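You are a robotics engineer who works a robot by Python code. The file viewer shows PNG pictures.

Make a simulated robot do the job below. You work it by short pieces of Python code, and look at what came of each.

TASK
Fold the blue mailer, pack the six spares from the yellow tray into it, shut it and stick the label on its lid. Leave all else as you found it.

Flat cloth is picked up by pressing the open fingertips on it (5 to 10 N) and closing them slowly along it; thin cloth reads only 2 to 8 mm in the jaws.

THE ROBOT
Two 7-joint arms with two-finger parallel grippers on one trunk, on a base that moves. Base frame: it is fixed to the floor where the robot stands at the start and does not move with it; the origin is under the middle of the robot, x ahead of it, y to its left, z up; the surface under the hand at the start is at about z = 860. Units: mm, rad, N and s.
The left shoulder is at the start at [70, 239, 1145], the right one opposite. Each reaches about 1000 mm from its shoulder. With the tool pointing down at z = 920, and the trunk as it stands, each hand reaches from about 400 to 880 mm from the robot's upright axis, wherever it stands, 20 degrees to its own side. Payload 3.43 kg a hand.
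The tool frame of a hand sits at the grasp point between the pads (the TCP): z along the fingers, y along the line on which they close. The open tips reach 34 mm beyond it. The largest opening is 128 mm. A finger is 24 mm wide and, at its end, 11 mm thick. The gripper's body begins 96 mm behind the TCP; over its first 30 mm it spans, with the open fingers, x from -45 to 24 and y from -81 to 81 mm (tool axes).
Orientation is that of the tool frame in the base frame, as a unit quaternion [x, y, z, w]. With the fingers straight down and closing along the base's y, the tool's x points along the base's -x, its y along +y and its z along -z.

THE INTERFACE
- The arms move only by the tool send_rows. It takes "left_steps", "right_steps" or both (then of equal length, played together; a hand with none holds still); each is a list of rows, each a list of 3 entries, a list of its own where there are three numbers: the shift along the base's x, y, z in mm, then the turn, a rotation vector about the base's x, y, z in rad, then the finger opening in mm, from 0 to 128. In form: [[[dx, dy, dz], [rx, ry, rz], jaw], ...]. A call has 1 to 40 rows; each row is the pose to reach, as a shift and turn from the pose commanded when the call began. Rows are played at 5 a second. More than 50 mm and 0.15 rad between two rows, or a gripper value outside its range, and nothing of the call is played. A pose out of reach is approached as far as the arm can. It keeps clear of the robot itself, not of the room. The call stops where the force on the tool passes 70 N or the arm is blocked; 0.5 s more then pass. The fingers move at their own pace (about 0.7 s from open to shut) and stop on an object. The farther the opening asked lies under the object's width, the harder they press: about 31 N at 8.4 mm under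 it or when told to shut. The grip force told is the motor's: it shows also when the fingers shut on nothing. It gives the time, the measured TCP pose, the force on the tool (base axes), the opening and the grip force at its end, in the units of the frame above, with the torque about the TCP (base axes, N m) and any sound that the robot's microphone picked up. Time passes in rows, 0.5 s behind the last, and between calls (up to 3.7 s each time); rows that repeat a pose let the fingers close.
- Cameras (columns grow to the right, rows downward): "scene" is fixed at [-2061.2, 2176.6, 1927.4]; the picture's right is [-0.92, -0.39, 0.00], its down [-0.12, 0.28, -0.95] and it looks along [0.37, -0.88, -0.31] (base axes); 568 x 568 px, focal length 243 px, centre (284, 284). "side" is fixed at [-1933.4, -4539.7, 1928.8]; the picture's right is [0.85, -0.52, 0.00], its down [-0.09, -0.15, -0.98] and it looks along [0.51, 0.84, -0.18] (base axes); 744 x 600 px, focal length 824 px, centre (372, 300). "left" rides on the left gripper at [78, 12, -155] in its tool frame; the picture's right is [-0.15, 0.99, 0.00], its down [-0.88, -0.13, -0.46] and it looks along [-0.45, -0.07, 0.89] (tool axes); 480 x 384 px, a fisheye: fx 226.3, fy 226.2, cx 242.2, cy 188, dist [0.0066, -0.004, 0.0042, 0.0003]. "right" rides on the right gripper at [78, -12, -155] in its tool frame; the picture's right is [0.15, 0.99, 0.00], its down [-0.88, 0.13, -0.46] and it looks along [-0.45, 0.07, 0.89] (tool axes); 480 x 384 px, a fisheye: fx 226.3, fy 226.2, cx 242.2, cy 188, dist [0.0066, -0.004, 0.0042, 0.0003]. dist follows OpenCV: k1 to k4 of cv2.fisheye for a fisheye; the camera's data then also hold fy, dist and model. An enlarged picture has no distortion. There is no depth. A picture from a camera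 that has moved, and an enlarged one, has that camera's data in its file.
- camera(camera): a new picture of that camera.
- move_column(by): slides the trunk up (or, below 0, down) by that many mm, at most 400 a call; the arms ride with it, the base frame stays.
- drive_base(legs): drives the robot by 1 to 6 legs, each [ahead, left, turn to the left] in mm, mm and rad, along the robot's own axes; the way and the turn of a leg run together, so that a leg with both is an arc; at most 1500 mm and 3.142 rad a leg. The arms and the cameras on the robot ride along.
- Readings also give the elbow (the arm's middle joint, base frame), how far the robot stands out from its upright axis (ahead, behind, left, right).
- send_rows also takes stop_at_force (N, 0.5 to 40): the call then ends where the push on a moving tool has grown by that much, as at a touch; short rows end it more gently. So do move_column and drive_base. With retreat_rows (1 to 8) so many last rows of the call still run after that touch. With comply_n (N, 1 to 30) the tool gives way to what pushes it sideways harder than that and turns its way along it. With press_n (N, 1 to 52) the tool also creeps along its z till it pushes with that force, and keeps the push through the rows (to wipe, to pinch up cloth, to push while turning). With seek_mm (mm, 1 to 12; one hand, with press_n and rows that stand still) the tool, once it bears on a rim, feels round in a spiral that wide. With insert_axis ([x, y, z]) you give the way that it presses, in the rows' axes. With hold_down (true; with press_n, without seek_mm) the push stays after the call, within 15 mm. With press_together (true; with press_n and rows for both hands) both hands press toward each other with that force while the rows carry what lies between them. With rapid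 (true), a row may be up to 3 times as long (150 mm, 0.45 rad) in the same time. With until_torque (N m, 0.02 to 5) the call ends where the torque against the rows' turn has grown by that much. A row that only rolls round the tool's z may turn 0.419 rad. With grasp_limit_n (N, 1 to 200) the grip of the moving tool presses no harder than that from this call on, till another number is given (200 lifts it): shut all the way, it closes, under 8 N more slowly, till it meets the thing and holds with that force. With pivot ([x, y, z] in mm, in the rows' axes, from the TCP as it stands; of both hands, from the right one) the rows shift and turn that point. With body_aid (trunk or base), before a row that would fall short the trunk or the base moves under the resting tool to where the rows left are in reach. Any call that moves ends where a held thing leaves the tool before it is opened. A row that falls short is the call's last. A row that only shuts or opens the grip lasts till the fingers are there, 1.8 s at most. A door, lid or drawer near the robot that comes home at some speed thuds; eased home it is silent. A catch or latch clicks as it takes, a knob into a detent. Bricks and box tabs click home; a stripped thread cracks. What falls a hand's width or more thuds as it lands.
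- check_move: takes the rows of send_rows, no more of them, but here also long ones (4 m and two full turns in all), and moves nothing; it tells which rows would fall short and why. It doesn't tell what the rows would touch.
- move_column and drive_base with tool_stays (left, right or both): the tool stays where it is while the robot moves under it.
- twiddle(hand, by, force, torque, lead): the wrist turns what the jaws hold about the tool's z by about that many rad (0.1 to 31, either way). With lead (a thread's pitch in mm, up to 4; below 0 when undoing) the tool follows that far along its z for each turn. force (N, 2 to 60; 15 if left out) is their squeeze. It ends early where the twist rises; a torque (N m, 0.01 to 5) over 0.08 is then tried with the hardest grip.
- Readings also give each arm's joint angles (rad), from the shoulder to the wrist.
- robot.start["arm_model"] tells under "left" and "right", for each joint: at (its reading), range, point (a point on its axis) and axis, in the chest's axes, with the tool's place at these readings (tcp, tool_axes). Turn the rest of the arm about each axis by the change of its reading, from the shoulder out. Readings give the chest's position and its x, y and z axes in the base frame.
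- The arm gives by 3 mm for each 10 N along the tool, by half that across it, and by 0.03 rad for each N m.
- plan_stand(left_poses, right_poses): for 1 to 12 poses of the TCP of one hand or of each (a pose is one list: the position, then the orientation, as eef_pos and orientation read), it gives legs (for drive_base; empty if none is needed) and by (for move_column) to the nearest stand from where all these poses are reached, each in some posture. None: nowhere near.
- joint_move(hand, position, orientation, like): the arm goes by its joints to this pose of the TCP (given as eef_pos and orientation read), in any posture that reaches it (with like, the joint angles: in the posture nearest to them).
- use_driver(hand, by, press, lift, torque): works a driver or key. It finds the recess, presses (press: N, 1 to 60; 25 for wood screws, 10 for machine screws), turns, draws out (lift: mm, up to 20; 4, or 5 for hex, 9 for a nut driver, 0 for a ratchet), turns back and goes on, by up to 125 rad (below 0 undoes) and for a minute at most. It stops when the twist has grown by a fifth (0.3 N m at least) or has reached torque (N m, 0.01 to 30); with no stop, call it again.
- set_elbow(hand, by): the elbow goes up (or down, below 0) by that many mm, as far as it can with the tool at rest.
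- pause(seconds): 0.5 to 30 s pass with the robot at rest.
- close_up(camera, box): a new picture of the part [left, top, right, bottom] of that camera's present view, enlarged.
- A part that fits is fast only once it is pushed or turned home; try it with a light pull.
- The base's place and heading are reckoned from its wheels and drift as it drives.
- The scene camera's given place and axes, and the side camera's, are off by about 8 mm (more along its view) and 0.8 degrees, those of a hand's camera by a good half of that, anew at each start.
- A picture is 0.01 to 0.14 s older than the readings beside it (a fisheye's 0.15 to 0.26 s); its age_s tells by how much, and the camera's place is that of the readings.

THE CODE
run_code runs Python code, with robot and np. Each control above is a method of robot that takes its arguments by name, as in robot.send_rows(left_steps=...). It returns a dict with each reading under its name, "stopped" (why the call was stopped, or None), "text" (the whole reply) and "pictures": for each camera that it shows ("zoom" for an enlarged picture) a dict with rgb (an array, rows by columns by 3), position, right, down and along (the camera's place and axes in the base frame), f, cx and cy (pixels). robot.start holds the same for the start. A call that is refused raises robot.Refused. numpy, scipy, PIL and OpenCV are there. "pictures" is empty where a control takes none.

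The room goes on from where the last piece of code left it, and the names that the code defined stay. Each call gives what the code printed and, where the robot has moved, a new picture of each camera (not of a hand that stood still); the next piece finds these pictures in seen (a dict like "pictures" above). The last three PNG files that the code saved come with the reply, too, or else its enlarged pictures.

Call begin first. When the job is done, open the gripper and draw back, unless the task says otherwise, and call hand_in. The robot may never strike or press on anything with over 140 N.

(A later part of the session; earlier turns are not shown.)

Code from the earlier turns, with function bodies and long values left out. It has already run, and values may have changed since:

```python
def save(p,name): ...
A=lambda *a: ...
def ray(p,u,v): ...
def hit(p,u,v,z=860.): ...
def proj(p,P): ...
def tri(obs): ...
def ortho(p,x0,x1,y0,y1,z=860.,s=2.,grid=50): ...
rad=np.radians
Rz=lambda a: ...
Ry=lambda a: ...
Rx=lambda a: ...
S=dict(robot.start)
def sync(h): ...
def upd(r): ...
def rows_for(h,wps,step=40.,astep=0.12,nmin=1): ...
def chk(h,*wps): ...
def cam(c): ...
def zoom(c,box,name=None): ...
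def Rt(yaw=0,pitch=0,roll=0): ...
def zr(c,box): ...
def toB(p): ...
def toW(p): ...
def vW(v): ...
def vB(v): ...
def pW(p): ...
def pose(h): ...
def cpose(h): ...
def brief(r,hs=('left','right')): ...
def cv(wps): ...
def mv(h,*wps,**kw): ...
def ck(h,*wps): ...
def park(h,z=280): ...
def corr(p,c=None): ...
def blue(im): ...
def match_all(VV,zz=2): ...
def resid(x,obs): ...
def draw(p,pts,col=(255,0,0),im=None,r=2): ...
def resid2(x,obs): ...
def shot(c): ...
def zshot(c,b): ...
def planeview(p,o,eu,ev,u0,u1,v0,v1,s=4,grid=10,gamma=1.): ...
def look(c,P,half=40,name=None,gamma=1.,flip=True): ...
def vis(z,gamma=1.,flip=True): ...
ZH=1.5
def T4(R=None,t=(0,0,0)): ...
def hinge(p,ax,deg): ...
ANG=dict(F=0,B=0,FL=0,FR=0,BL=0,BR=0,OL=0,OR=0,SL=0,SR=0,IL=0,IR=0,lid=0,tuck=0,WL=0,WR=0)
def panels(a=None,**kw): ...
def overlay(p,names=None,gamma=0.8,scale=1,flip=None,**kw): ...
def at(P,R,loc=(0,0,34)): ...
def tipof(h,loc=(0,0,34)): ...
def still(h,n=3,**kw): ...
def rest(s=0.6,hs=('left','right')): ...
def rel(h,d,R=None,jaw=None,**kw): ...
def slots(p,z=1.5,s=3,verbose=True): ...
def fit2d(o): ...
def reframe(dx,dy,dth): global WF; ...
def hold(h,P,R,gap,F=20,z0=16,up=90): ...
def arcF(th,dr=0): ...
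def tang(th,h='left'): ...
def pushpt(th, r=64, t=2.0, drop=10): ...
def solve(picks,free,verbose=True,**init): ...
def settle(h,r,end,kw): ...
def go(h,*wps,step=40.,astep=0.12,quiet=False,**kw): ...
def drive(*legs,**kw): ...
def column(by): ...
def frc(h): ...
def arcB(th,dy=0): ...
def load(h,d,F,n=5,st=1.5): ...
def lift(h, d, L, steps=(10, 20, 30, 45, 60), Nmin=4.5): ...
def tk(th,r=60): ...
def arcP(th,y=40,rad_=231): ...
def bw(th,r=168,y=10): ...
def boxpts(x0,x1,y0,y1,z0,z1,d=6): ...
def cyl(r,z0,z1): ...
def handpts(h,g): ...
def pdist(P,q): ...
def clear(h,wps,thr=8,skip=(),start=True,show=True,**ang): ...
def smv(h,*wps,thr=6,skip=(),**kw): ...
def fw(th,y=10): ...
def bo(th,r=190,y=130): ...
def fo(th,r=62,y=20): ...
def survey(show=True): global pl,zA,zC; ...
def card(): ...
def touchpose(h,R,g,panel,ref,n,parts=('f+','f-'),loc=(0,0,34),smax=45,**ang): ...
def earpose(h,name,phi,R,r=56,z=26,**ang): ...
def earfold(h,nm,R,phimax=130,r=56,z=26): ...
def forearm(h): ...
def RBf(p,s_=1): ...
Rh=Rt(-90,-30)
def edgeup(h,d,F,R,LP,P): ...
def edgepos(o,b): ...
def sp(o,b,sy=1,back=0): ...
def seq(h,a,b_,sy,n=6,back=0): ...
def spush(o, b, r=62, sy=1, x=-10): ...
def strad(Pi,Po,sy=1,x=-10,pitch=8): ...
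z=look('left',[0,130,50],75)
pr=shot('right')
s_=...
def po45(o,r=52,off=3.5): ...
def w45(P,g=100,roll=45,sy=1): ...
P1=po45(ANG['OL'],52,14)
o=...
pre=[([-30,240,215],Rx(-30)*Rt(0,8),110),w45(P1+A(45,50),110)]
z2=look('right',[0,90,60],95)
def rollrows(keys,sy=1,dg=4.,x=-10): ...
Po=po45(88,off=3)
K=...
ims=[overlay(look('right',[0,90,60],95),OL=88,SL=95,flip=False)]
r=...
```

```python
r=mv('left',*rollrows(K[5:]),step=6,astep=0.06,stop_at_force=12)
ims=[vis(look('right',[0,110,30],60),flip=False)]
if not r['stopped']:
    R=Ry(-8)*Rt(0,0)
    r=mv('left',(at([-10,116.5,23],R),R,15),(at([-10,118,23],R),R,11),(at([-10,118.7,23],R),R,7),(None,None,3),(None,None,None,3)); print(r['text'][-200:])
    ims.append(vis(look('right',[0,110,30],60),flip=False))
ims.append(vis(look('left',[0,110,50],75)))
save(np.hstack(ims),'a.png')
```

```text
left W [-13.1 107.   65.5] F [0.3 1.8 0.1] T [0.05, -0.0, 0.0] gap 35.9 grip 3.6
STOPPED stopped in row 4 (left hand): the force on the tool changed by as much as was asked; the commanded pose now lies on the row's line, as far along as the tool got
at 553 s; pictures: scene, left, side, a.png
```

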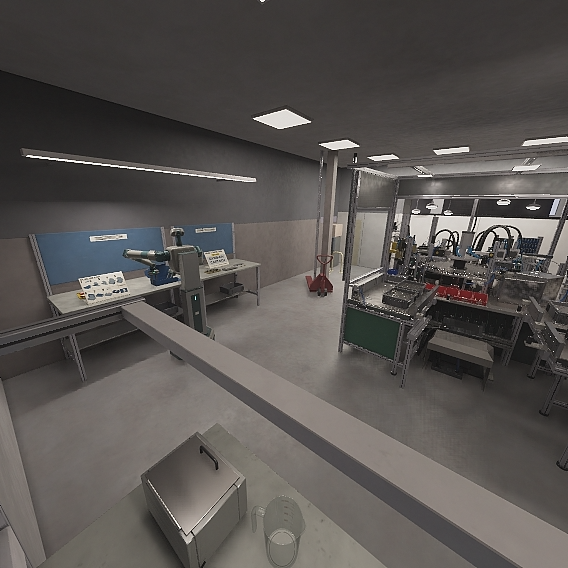

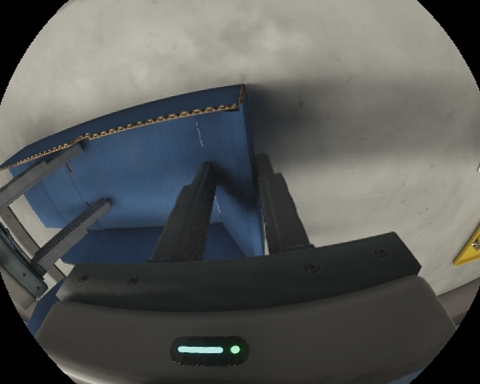

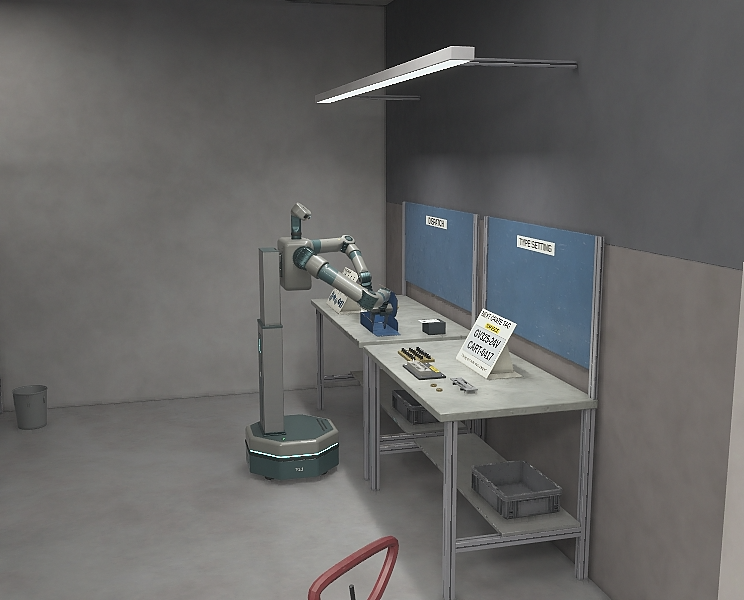

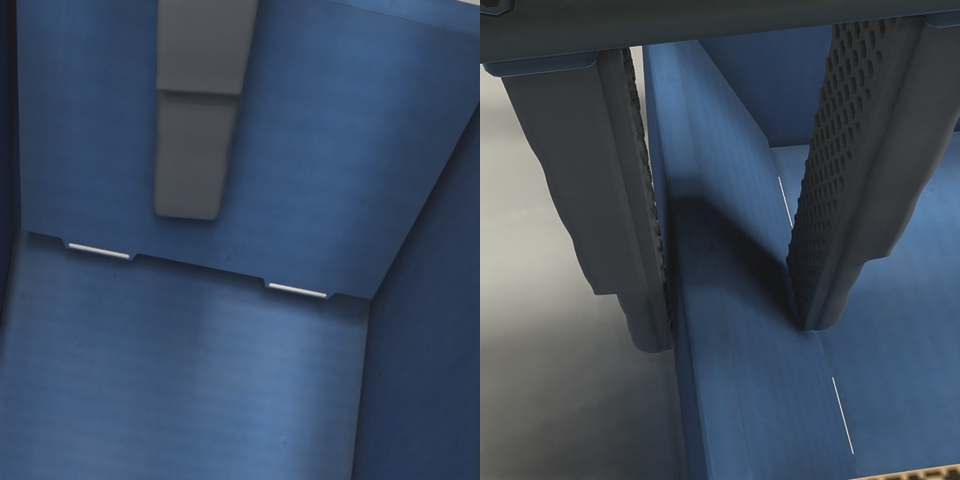

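```python
print(tipof('left',(0,18,34)),tipof('left',(0,-18,34)))
R=Ry(-8)*Rt(0,0)
def pinchrow(g,z,yo=125.3,sy=1,x=-10): return (at([x,sy*(yo-g/2),z],R),R,g)
r=mv('left',pinchrow(32,30),pinchrow(28.5,29),pinchrow(25,28),pinchrow(21.5,27.5),pinchrow(18,27),step=6,stop_at_force=15)
ims=[vis(look('right',[0,110,30],60),flip=False)]
if not r['stopped']:
    r=mv('left',pinchrow(14.5,27),pinchrow(11,27,124.5),(None,None,7.5),(None,None,4),(None,None,None,3)); print(r['text'][-200:])
    ims.append(vis(look('right',[0,110,30],60),flip=False))
ims.append(vis(look('left',[0,110,50],75)))
save(np.hstack(ims),'a.png')
```

```text
[ -8.4 123.1  30.9] [-8.4 87.2 32.9]
left W [-14.2 113.9  65.2] F [ 3.3 -1.5  4.9] T [-0.56, -0.0, 0.02] gap 23.2 grip 18.3
left W [-14.3 113.1  64.1] F [ 3.5 -7.2  3. ] T [-0.65, 0.08, 0.35] gap 22.5 grip 28.5
out: [615.0, 299.0, 515.0, 537.0]
chest position: [164.4, -69.7, 1343.5]
chest axes: [[0.9591, -0.2832, -0.0017], [0.2832, 0.9591, 0.0011], [0.0013, -0.0015, 1.0]]
stops so far: 1, the hardest at 73 N
at 557 s; pictures: scene, left, side, a.png
```

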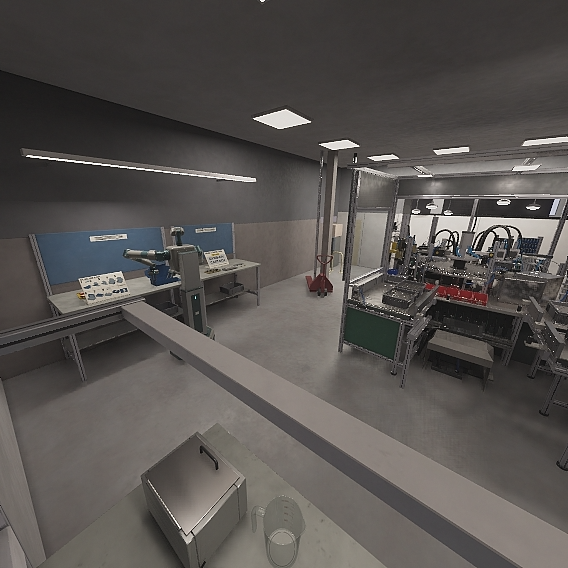

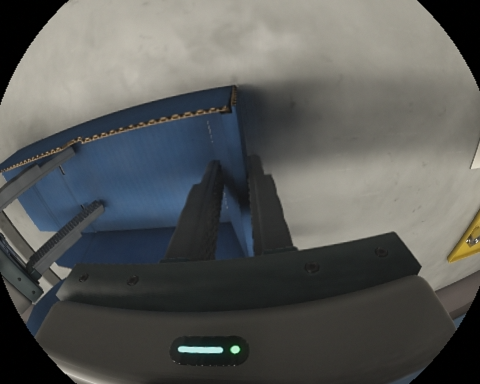

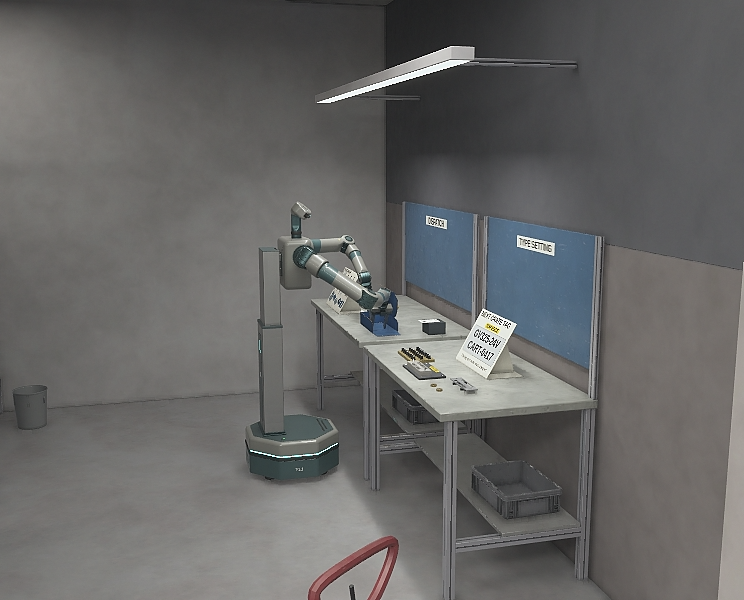

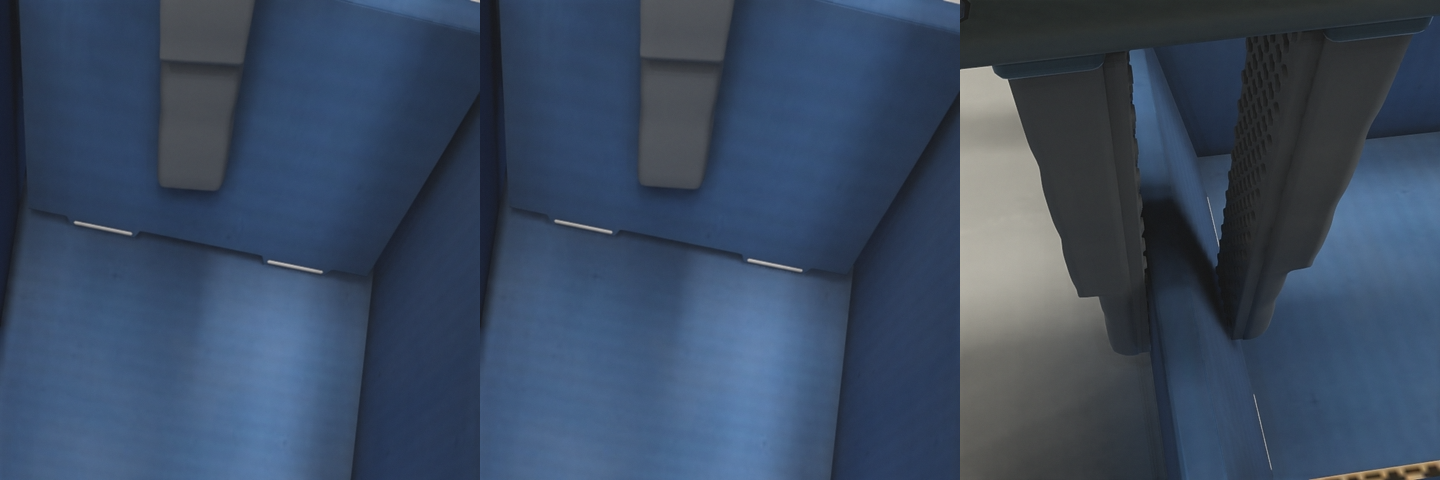

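```python
sync('left')
def prow(g,z,roll=0,yo=125,sy=1,x=-10,zc=77):
    # outer pad passes through (yo,zc) for roll<0, else its tip is at yo; z = height of the outer tip
    R=Rx(-sy*roll)*Ry(-8)*Rt(0,0); y=yo+max(0,np.tan(rad(-roll)))*(zc-z)
    return (at([x,sy*y,z],R,(0,sy*g/2,34)),R,g)
mv('left',prow(27,30,0,126.5),(None,None,None,2))
r=mv('left',prow(30,24,-2,126.5),prow(34,20,-4,126.5),prow(38,17,-6,126.5),step=4,stop_at_force=10); print(tipof('left',(0,-19,34)))
ims=[vis(look('right',[0,110,30],60),flip=False)]
r=mv('left',prow(32,17,-6,124.5),prow(26,17,-5,124),prow(20,17,-3,124),prow(14,17,-1,123.5),prow(10,17,0,123.5),(None,None,3),(None,None,None,3),step=4,astep=0.02)
ims.append(vis(look('right',[0,110,30],60),flip=False)); ims.append(vis(look('left',[0,110,50],75)))
save(np.hstack(ims),'a.png')
```

```text
left W [-16.2 114.7  63.3] F [ 2.2 -4.3  2.9] T [-0.2, -0.07, 0.04] gap 27.2 grip 2.5
left W [-15.2 112.4  50.1] F [-0.1 -4.4  6.2] T [-0.26, 0.06, 0.02] gap 39.1 grip 1.8
[-11.   97.4  14.4]
left W [-15.3 121.7  49.9] F [ 3.2 -7.8  2.4] T [-0.35, 0.09, 0.23] gap 8.9 grip 19.2
at 562 s; pictures: scene, left, side, a.png
```

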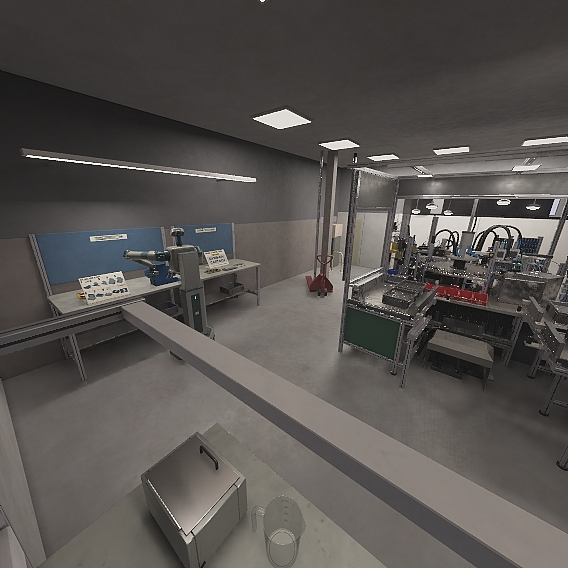

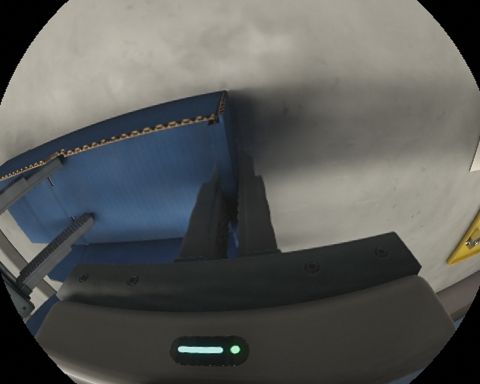

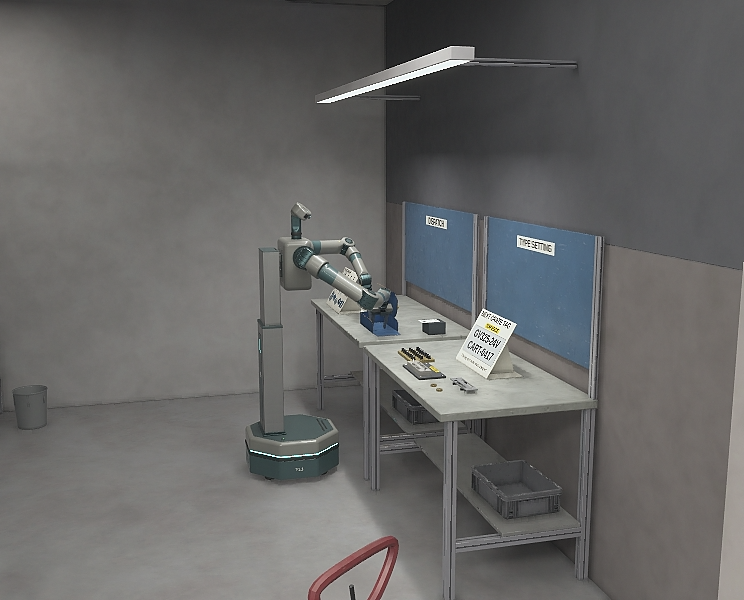

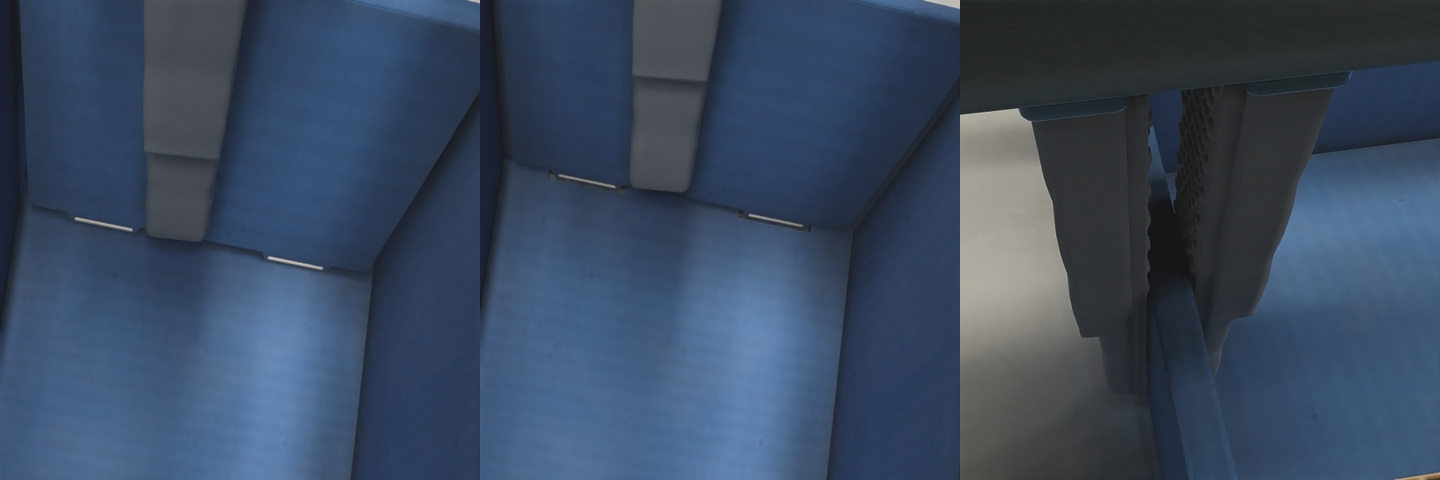

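```python
r=mv('left',(None,None,7.0),(None,None,None,2))
ims=[vis(look('right',[0,115,10],45),flip=False)]
r=rel('left',[0,0,-6],step=1.5,stop_at_force=15); still('left',2)
ims.append(vis(look('right',[0,115,10],45),flip=False)); ims.append(vis(look('left',[-40,115,70],40)))
save(np.hstack(ims),'a.png'); print(r['text'][-400:])
```

```text
left W [-15.4 120.9  49.4] F [ 1.8 -1.9 -0.7] T [-0.07, -0.07, 0.07] gap 9.4 grip 8.1
left W [-17.  120.2  47.8] F [-0.7 -1.7 12. ] T [-0.16, 0.0, 0.2] gap 9.7 grip 9.0
  >> heard: click, click
left W [-16.9 120.1  47.4] F [ 0.2 -2.3 11.6] T [-0.15, 0.05, 0.12] gap 9.3 grip 8.1
1, -613.5, 1124.8]
left joints allow a turn about the tool's z of: [4.712, -1.571]
trunk travel left (down, up): [-819.0, 121.0]
robot x, y, heading: [164.3, -67.0, -0.275]
stands out: [615.0, 299.0, 514.0, 536.0]
chest position: [163.7, -70.9, 1338.6]
chest axes: [[0.9591, -0.2831, -0.0008], [0.2831, 0.9591, 0.0006], [0.0006, -0.0008, 1.0]]
heard: click, click
stops so far: 1, the hardest at 73 N
at 566 s; pictures: scene, side, a.png
```

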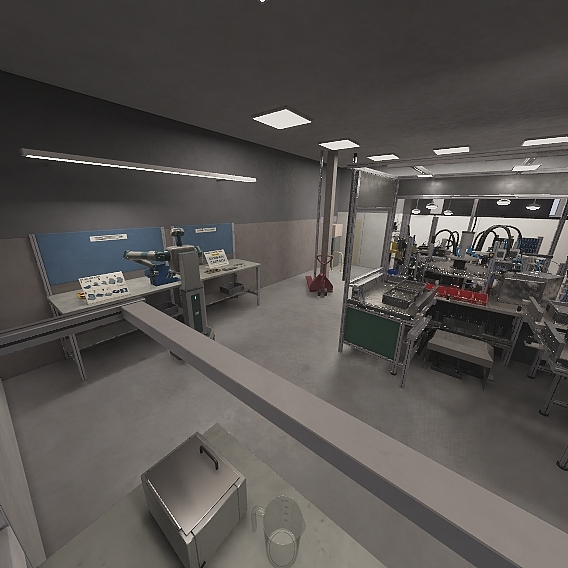

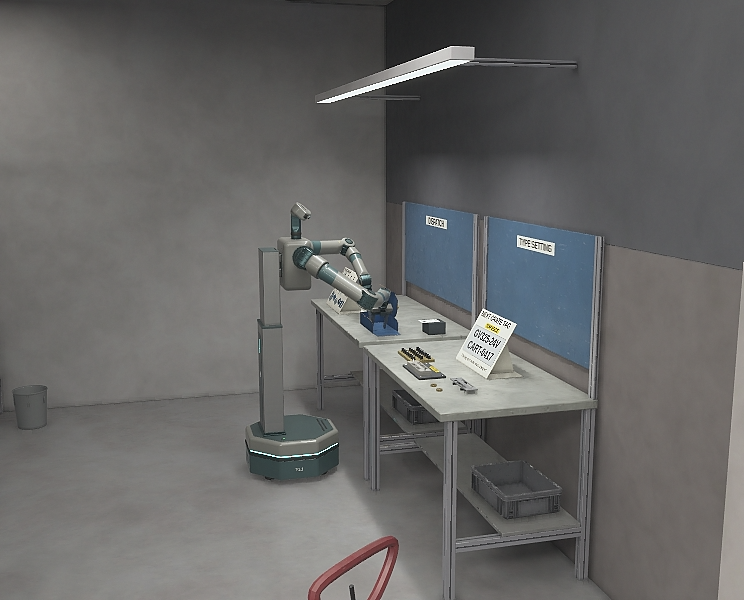

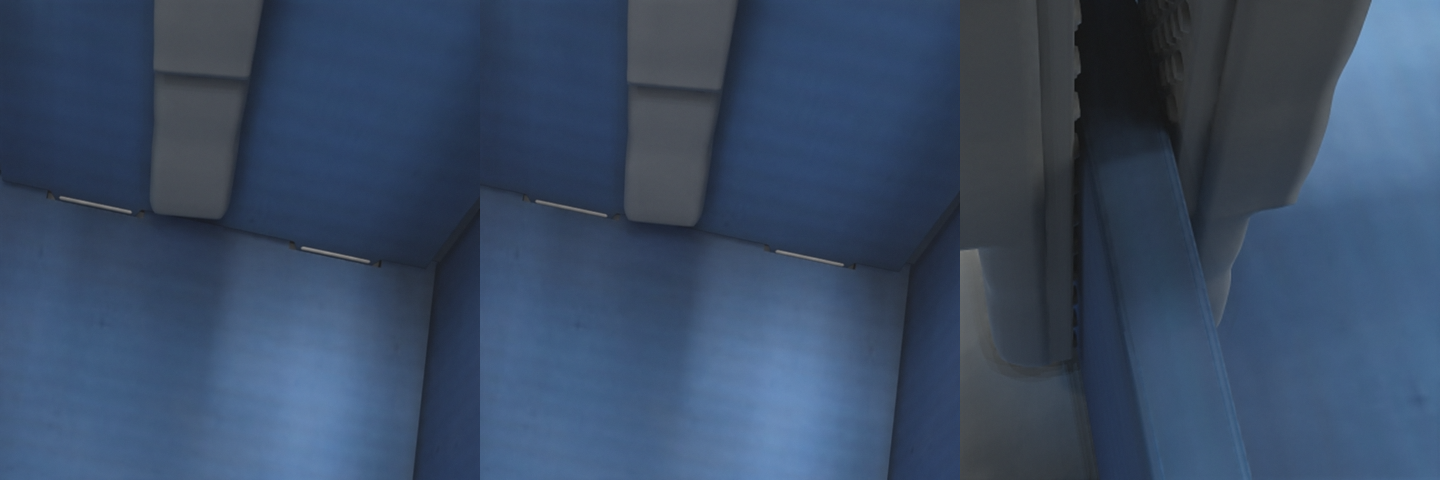

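```python
mv('left',(None,None,30),(None,None,None,2)); still('left',1,quiet=True)
rel('left',[-15,0,110],step=15)
ANG.update(OL=90,SL=90,IL=90,FL=90,BL=90,F=90,B=90)
smv('left',([-50,150,200],Rt(0,5),128))
z=look('left',[0,110,50],70); z2=look('right',[0,115,30],60)
save(np.hstack([vis(z),vis(z2,flip=False)]),'b.png')
save(np.hstack([overlay(z,flip=False),overlay(z2,flip=False)]),'a.png')
```

```text
left W [-15.7 121.6  47.8] F [-0.7 -0.1  0. ] T [-0.01, -0.01, -0.04] gap 30.3 grip 0.1
left W [-33.  122.5 154. ] F [-0.1 -0.9  0.5] T [-0.03, 0.0, 0.0] gap 30.3 grip 0.2
at 571 s; pictures: scene, left, side, b.png, a.png
```

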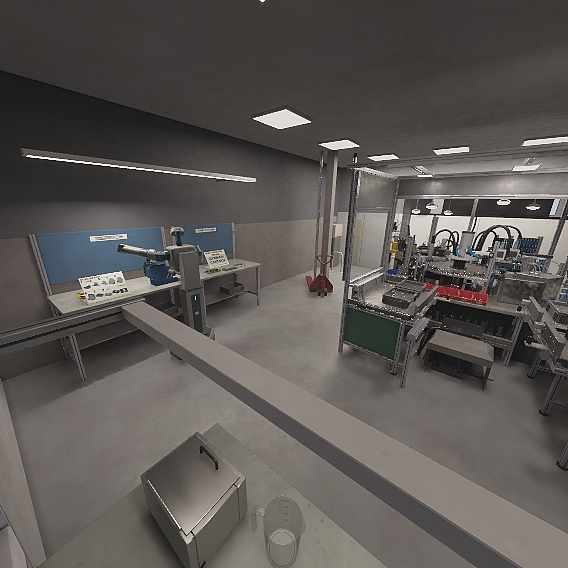

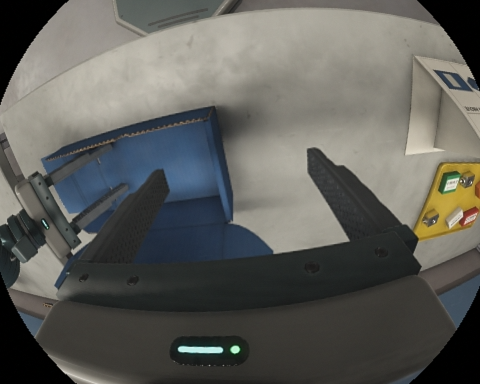

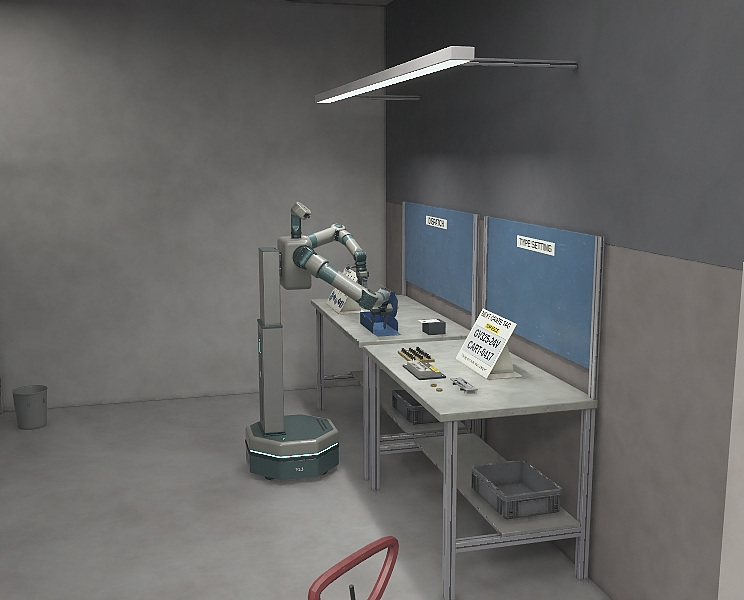

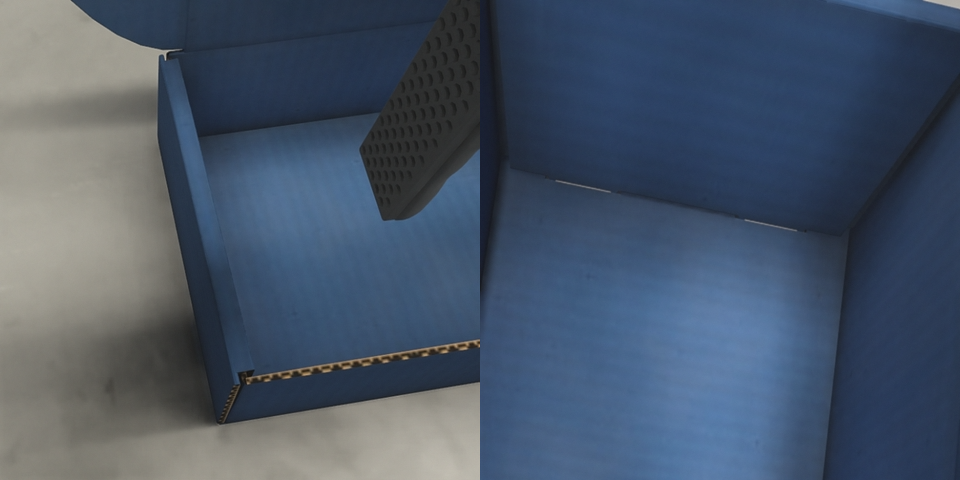

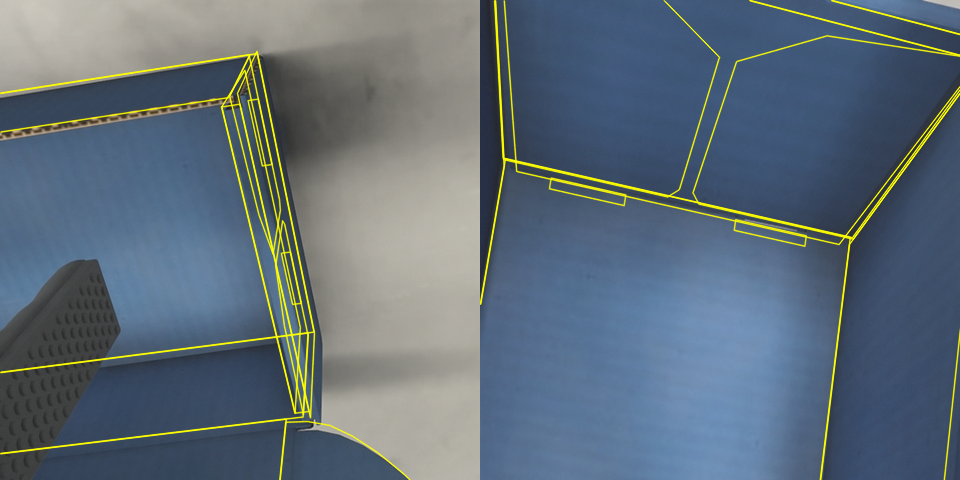

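```python
def hold(h,P,R,gap,F=20,z0=18,up=90):
    smv(h,(at([P[0],P[1],up],R),R,gap),(at([P[0],P[1],z0],R),R),thr=4)
    mv(h,(at([P[0],P[1],0],R),R),step=2,stop_at_force=3,quiet=True)
    return still(h,8,press_n=F,hold_down=True,insert_axis=[0,0,-1])
rel('right',[0,-15,30],quiet=True); still('right',1,quiet=True)
smv('right',(at([-10,-150,60],Rh),Rh),([-20,-230,190],Rt(-90,-15),100),thr=5)
Rhl=Rt(-90,20)
smv('left',([-45,150,200],Rt(-45,15),70),(at([-25,90,140],Rhl),Rhl))
hold('left',[-18,45],Rhl,70,F=28,up=100)
pr=shot('right'); o=slots(pr); print(o)
z=look('right',[0,-140,40],62); z2=look('left',[0,-60,10],100)
save(np.hstack([overlay(z,flip=False),overlay(z2,flip=False)]),'a.png')
```

```text
Traceback (most recent call last):
  File "code77", line 7, in <module>
    smv('right',(at([-10,-150,60],Rh),Rh),([-20,-230,190],Rt(-90,-15),100),thr=5)
    ~~~^^^^^^^^^^^^^^^^^^^^^^^^^^^^^^^^^^^^^^^^^^^^^^^^^^^^^^^^^^^^^^^^^^^^^^^^^^
  File "code45", line 47, in smv
    if res: raise Exception('too close '+str(res))
            ^^^^^^^^^^^^^^^^^^^^^^^^^^^^^^^^^^^^^^
Exception: too close {('body', 'WR'): (4.5, 0), ('f-', 'FR'): (4.5, 1)}
at 573 s; pictures: scene, right, side
```

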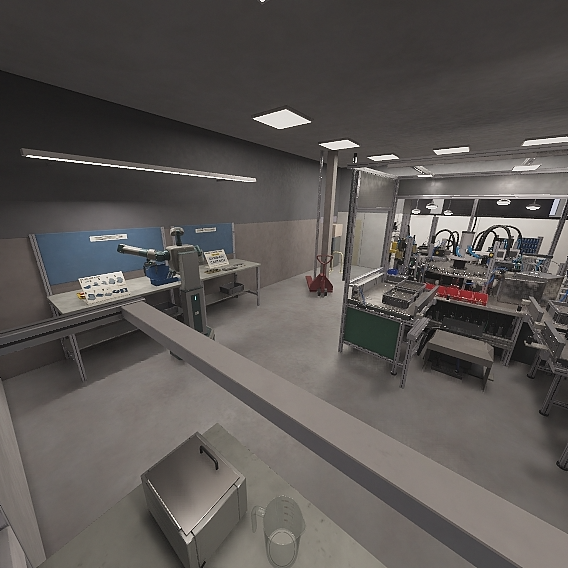

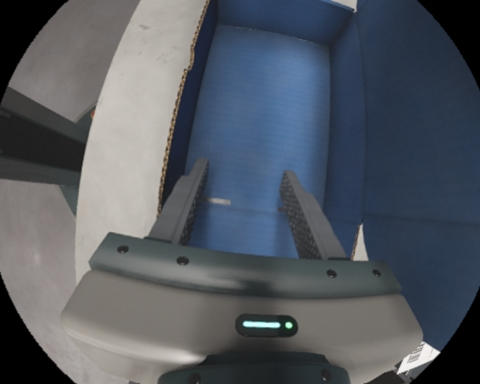

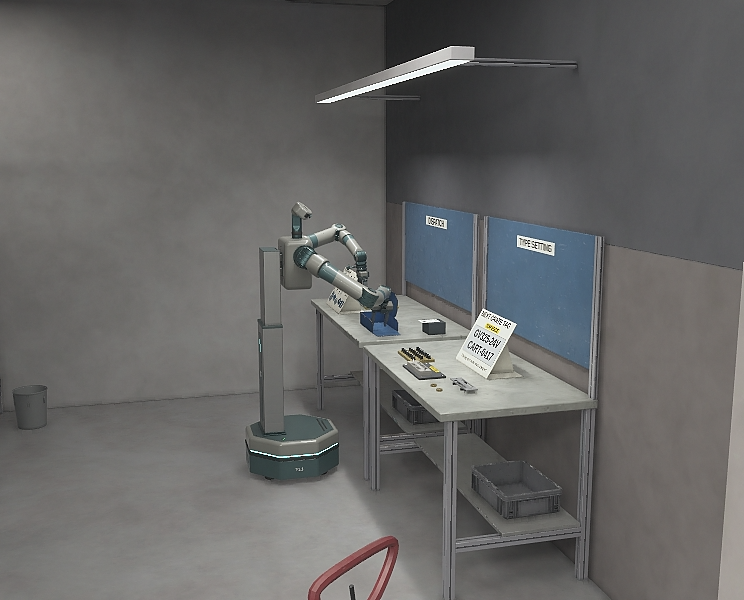

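```python
smv('right',(at([-18,-100,35],Rh),Rh,50),(at([-20,-200,80],Rh),Rh),([-20,-230,190],Rt(-90,-15)),(None,None,100),thr=4)
Rhl=Rt(-90,20)
smv('left',([-45,170,200],Rt(-45,15),70),(at([-25,120,140],Rhl),Rhl),(at([-22,70,110],Rhl),Rhl))
hold('left',[-20,45],Rhl,60,F=28,up=60)
pr=shot('right'); o=slots(pr); print(o)
z=look('right',[0,-140,40],62); z2=look('left',[0,-60,10],100)
save(np.hstack([overlay(z,flip=False),overlay(z2,flip=False)]),'a.png')
```

```text
Traceback (most recent call last):
  File "code78", line 4, in <module>
    smv('left',([-45,170,200],Rt(-45,15),70),(at([-25,120,140],Rhl),Rhl),(at([-22,70,110],Rhl),Rhl))
    ~~~^^^^^^^^^^^^^^^^^^^^^^^^^^^^^^^^^^^^^^^^^^^^^^^^^^^^^^^^^^^^^^^^^^^^^^^^^^^^^^^^^^^^^^^^^^^^^
  File "code45", line 47, in smv
    if res: raise Exception('too close '+str(res))
            ^^^^^^^^^^^^^^^^^^^^^^^^^^^^^^^^^^^^^^
Exception: too close {('body', 'tuck'): (-1.3, 2)}
at 575 s; pictures: scene, right, side
```

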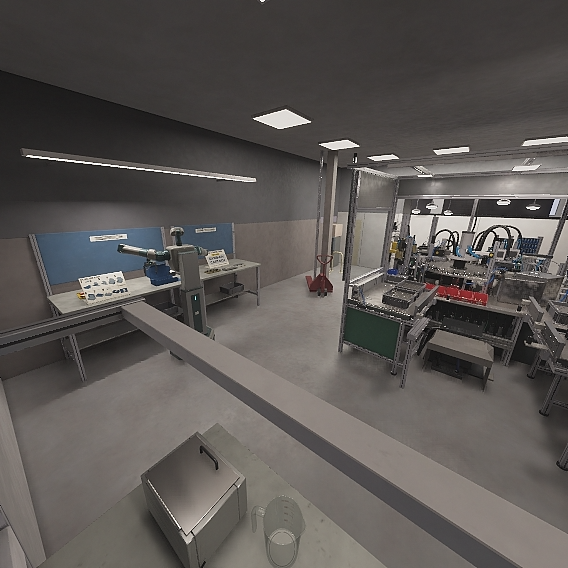

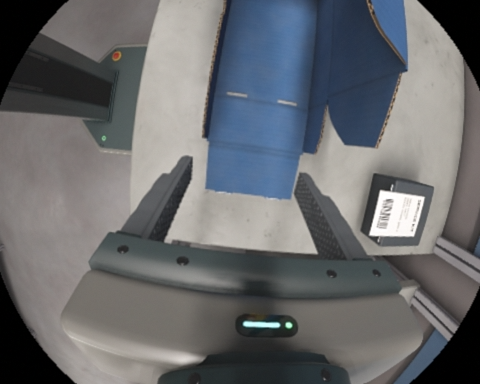

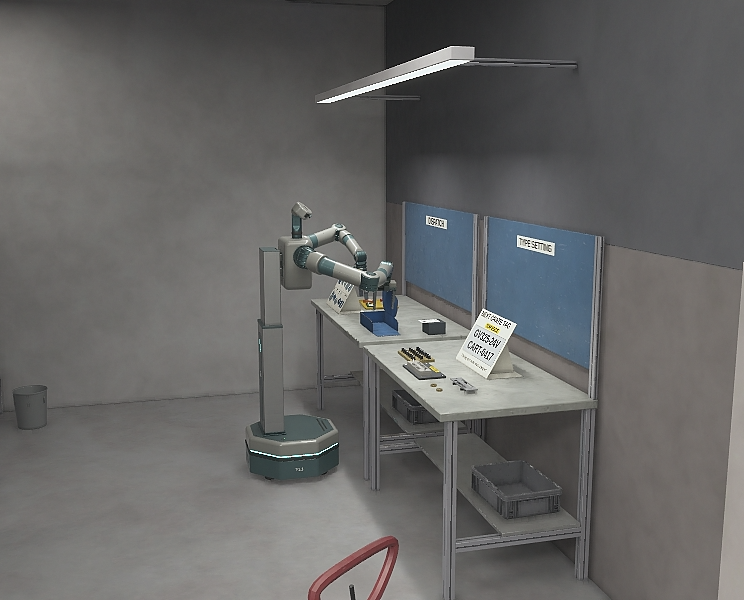

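```python
Rhl=Rt(-90,28)
WP=[([-50,190,200],Rt(-45,15),60),(at([-25,150,130],Rhl),Rhl),(at([-22,100,105],Rhl),Rhl),(at([-20,62,45],Rhl),Rhl),(at([-20,48,20],Rhl),Rhl)]
clear('left',WP,thr=16)
smv('left',*WP)
hold('left',[-20,48],Rhl,60,F=28,up=20)
pr=shot('right'); o=slots(pr); print(o)
z=look('right',[0,-140,40],62); z2=look('left',[0,-60,10],100)
save(np.hstack([overlay(z,flip=False),overlay(z2,flip=False)]),'a.png')
```

```text
clear left {'body/WL': (12.6, 3), 'f+/SL': (14.4, 3), 'f+/IL': (14.4, 3), 'f-/SL': (14.4, 3), 'f-/IL': (14.4, 3), 'f-/F': (11.0, 3), 'body/lid': (13.1, 3), 'body/tuck': (15.3, 3), 'f+/table': (14.4, 4), 'f+/base': (11.4, 4), 'f-/table': (14.4, 4), 'f-/base': (11.4, 4)}
left W [-19.4  62.7  37.7] F [-0.6 -0.6 -0.9] T [-0.03, -0.02, 0.01] gap 60.7 grip 0.2
STOPPED stopped in row 8 (left hand): the force on the tool changed by as much as was asked; the commanded pose now lies on the row's line, as far along as the tool got
left W [-19.5  63.1  37.2] F [-4.5  3.7 27.8] T [-0.02, 0.19, -0.03] gap 60.6 grip 0.0
[[ -41.5 -115.5  -41.  -112.7]
 [  41.5 -115.5   43.8 -111.4]]
at 585 s; pictures: scene, left, side, a.png
```

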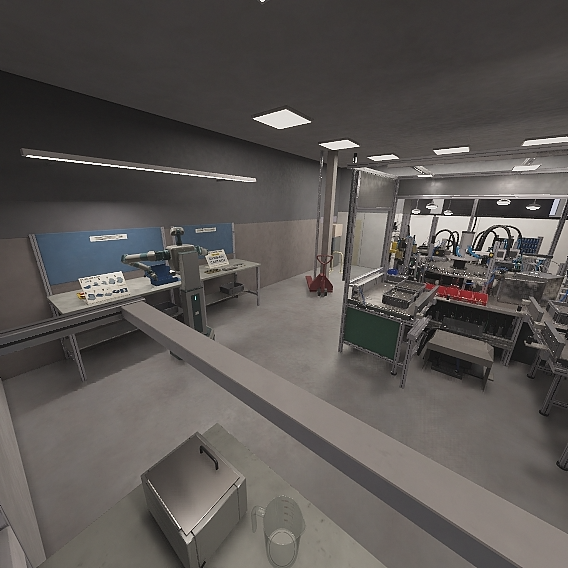

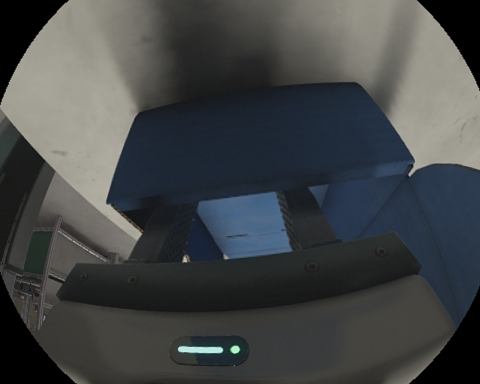

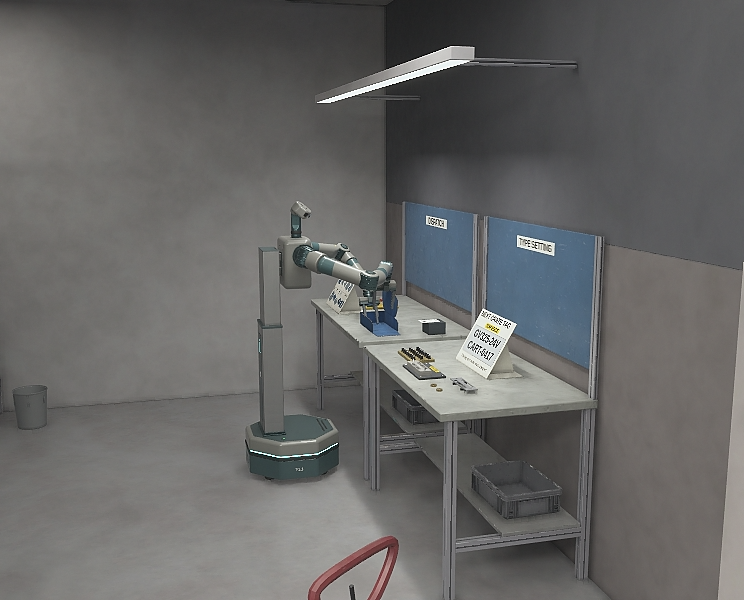

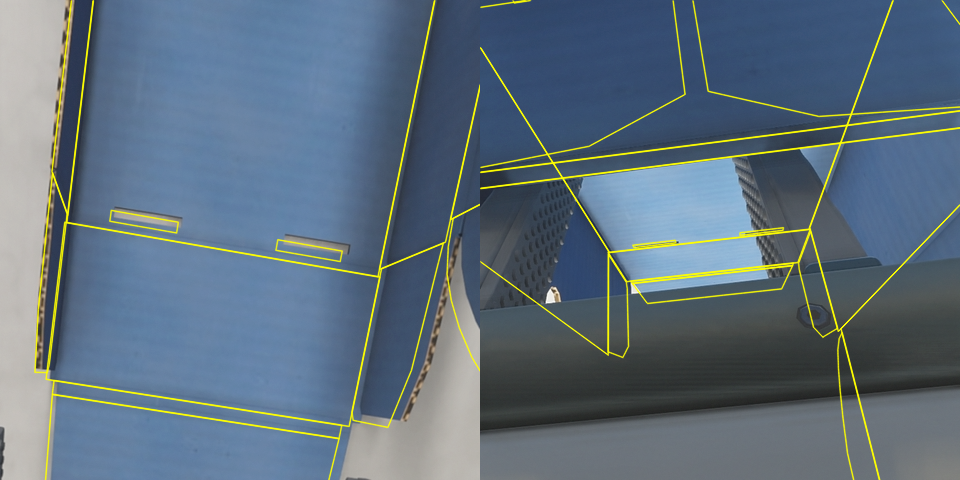

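```python
f=fit2d(o); print(f); reframe(f[0]*0.5,2.5,f[2]*0.6); card()
ANG.update(B=88,F=90)
RFr=Rx(30)*Ry(-10)*Rt(0,0)
W,pre=earfold('right','FR',RFr)
smv('right',([-60,-240,190],Rt(-45,0),0),(pre[0]+A(-10,-40,90),RFr),pre,thr=5); print(S['right_joint angles'])
r=mv('right',*W,stop_at_force=10)
if not r['stopped']:
    still('right',1,quiet=True)
    z0=look('right',[-50,-110,40],70)
    mv('right',*W[::-1][1:9],quiet=True)
    p,R=cpose('right'); mv('right',(p+A(0,-40,40),None),quiet=True)
    z=look('right',[-50,-110,40],70)
    save(np.hstack([overlay(z0,FR=130),overlay(z,FR=90)]),'a.png')
```

```text
(-0.34062221156045225, 3.406984135722439, 0.8614033250357774)
frame [ 712.7 -188.8  860. ] -16.15
[0.887, 0.963, -1.449, 2.194, -2.147, 0.89, -1.855]
right W [ -29.2 -113.8   55.1] F [ 0.  -1.5  0.9] T [-0.01, -0.01, 0.0] gap 0.0 grip 22.6
at 599 s; pictures: scene, right, side, a.png
```

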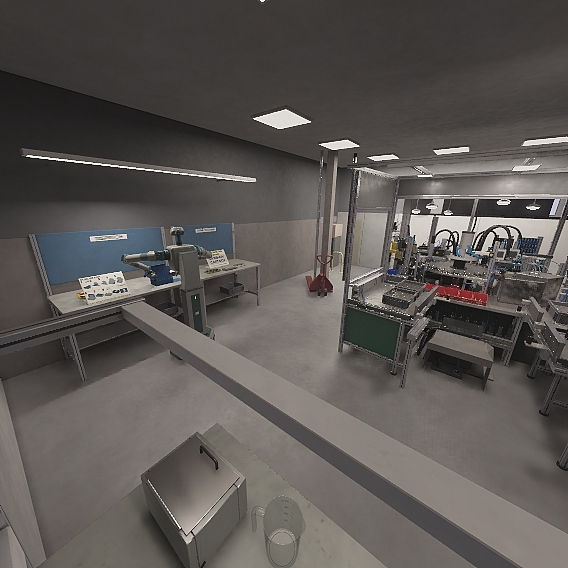

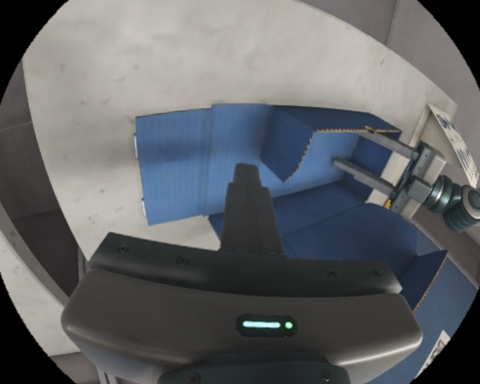

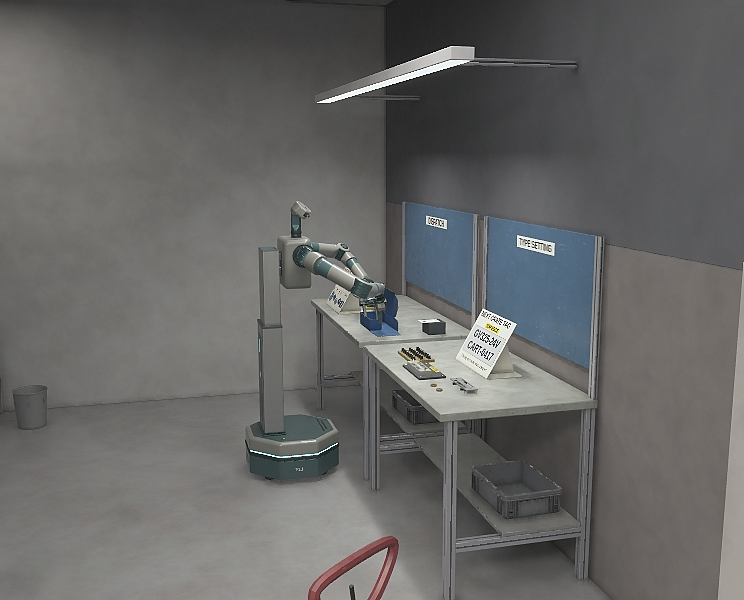

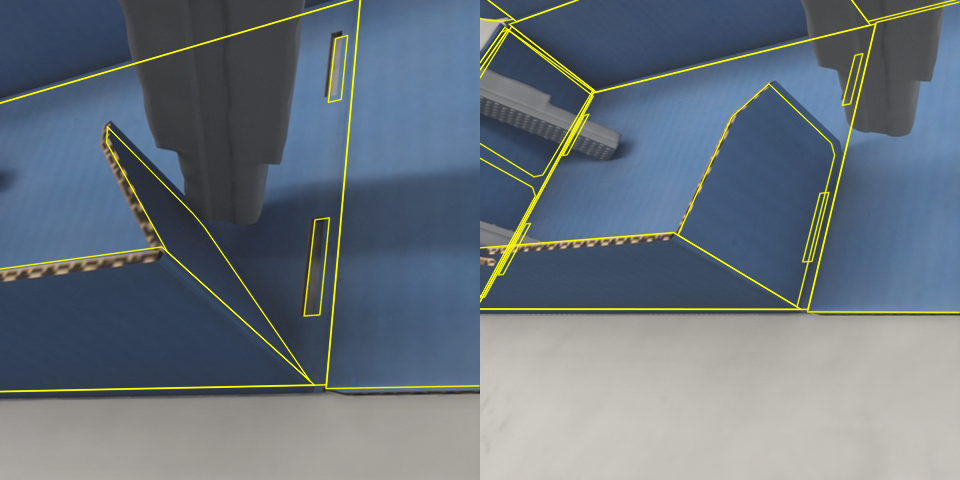

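```python
ANG.update(FR=88)
W=[earpose('right','BR',p,RBf(p,-1)) for p in list(range(0,131,8))+[131]]
R38r=RBf(0,-1)
smv('right',(at([20,-215,45],R38r),R38r),(at([106,-215,45],R38r),R38r),(W[0][0]+A(14,0,0),W[0][1]),thr=5)
for w in W[::4]: clear('right',[w],thr=10,start=False,skip=('BR',),B=90)
r=mv('right',*W,stop_at_force=10)
if not r['stopped']:
    still('right',1,quiet=True)
    z0=look('right',[40,-110,40],70)
    mv('right',*W[::-1][1:9],quiet=True)
    ANG.update(BR=89)
    p,R=cpose('right'); smv('right',(p+A(-30,-20,20),Rx(30)*Rt(0,0)),([-30,-200,150],Rt(-30,0)),([-20,-230,190],Rt(-90,-15),100))
    z=look('right',[0,-120,50],62)
    save(np.hstack([overlay(z0,BR=130),overlay(z,flip=False)]),'a.png')
```

```text
clear right {'body/WR': (9.5, 0)}
clear right {}
clear right {}
clear right {}
clear right {'body/WR': (4.1, 0)}
right W [  28.2 -116.9   49.5] F [-0.2 -1.3  1.4] T [0.02, -0.02, -0.02] gap 0.0 grip 22.1
at 614 s; pictures: scene, right, side, a.png
```

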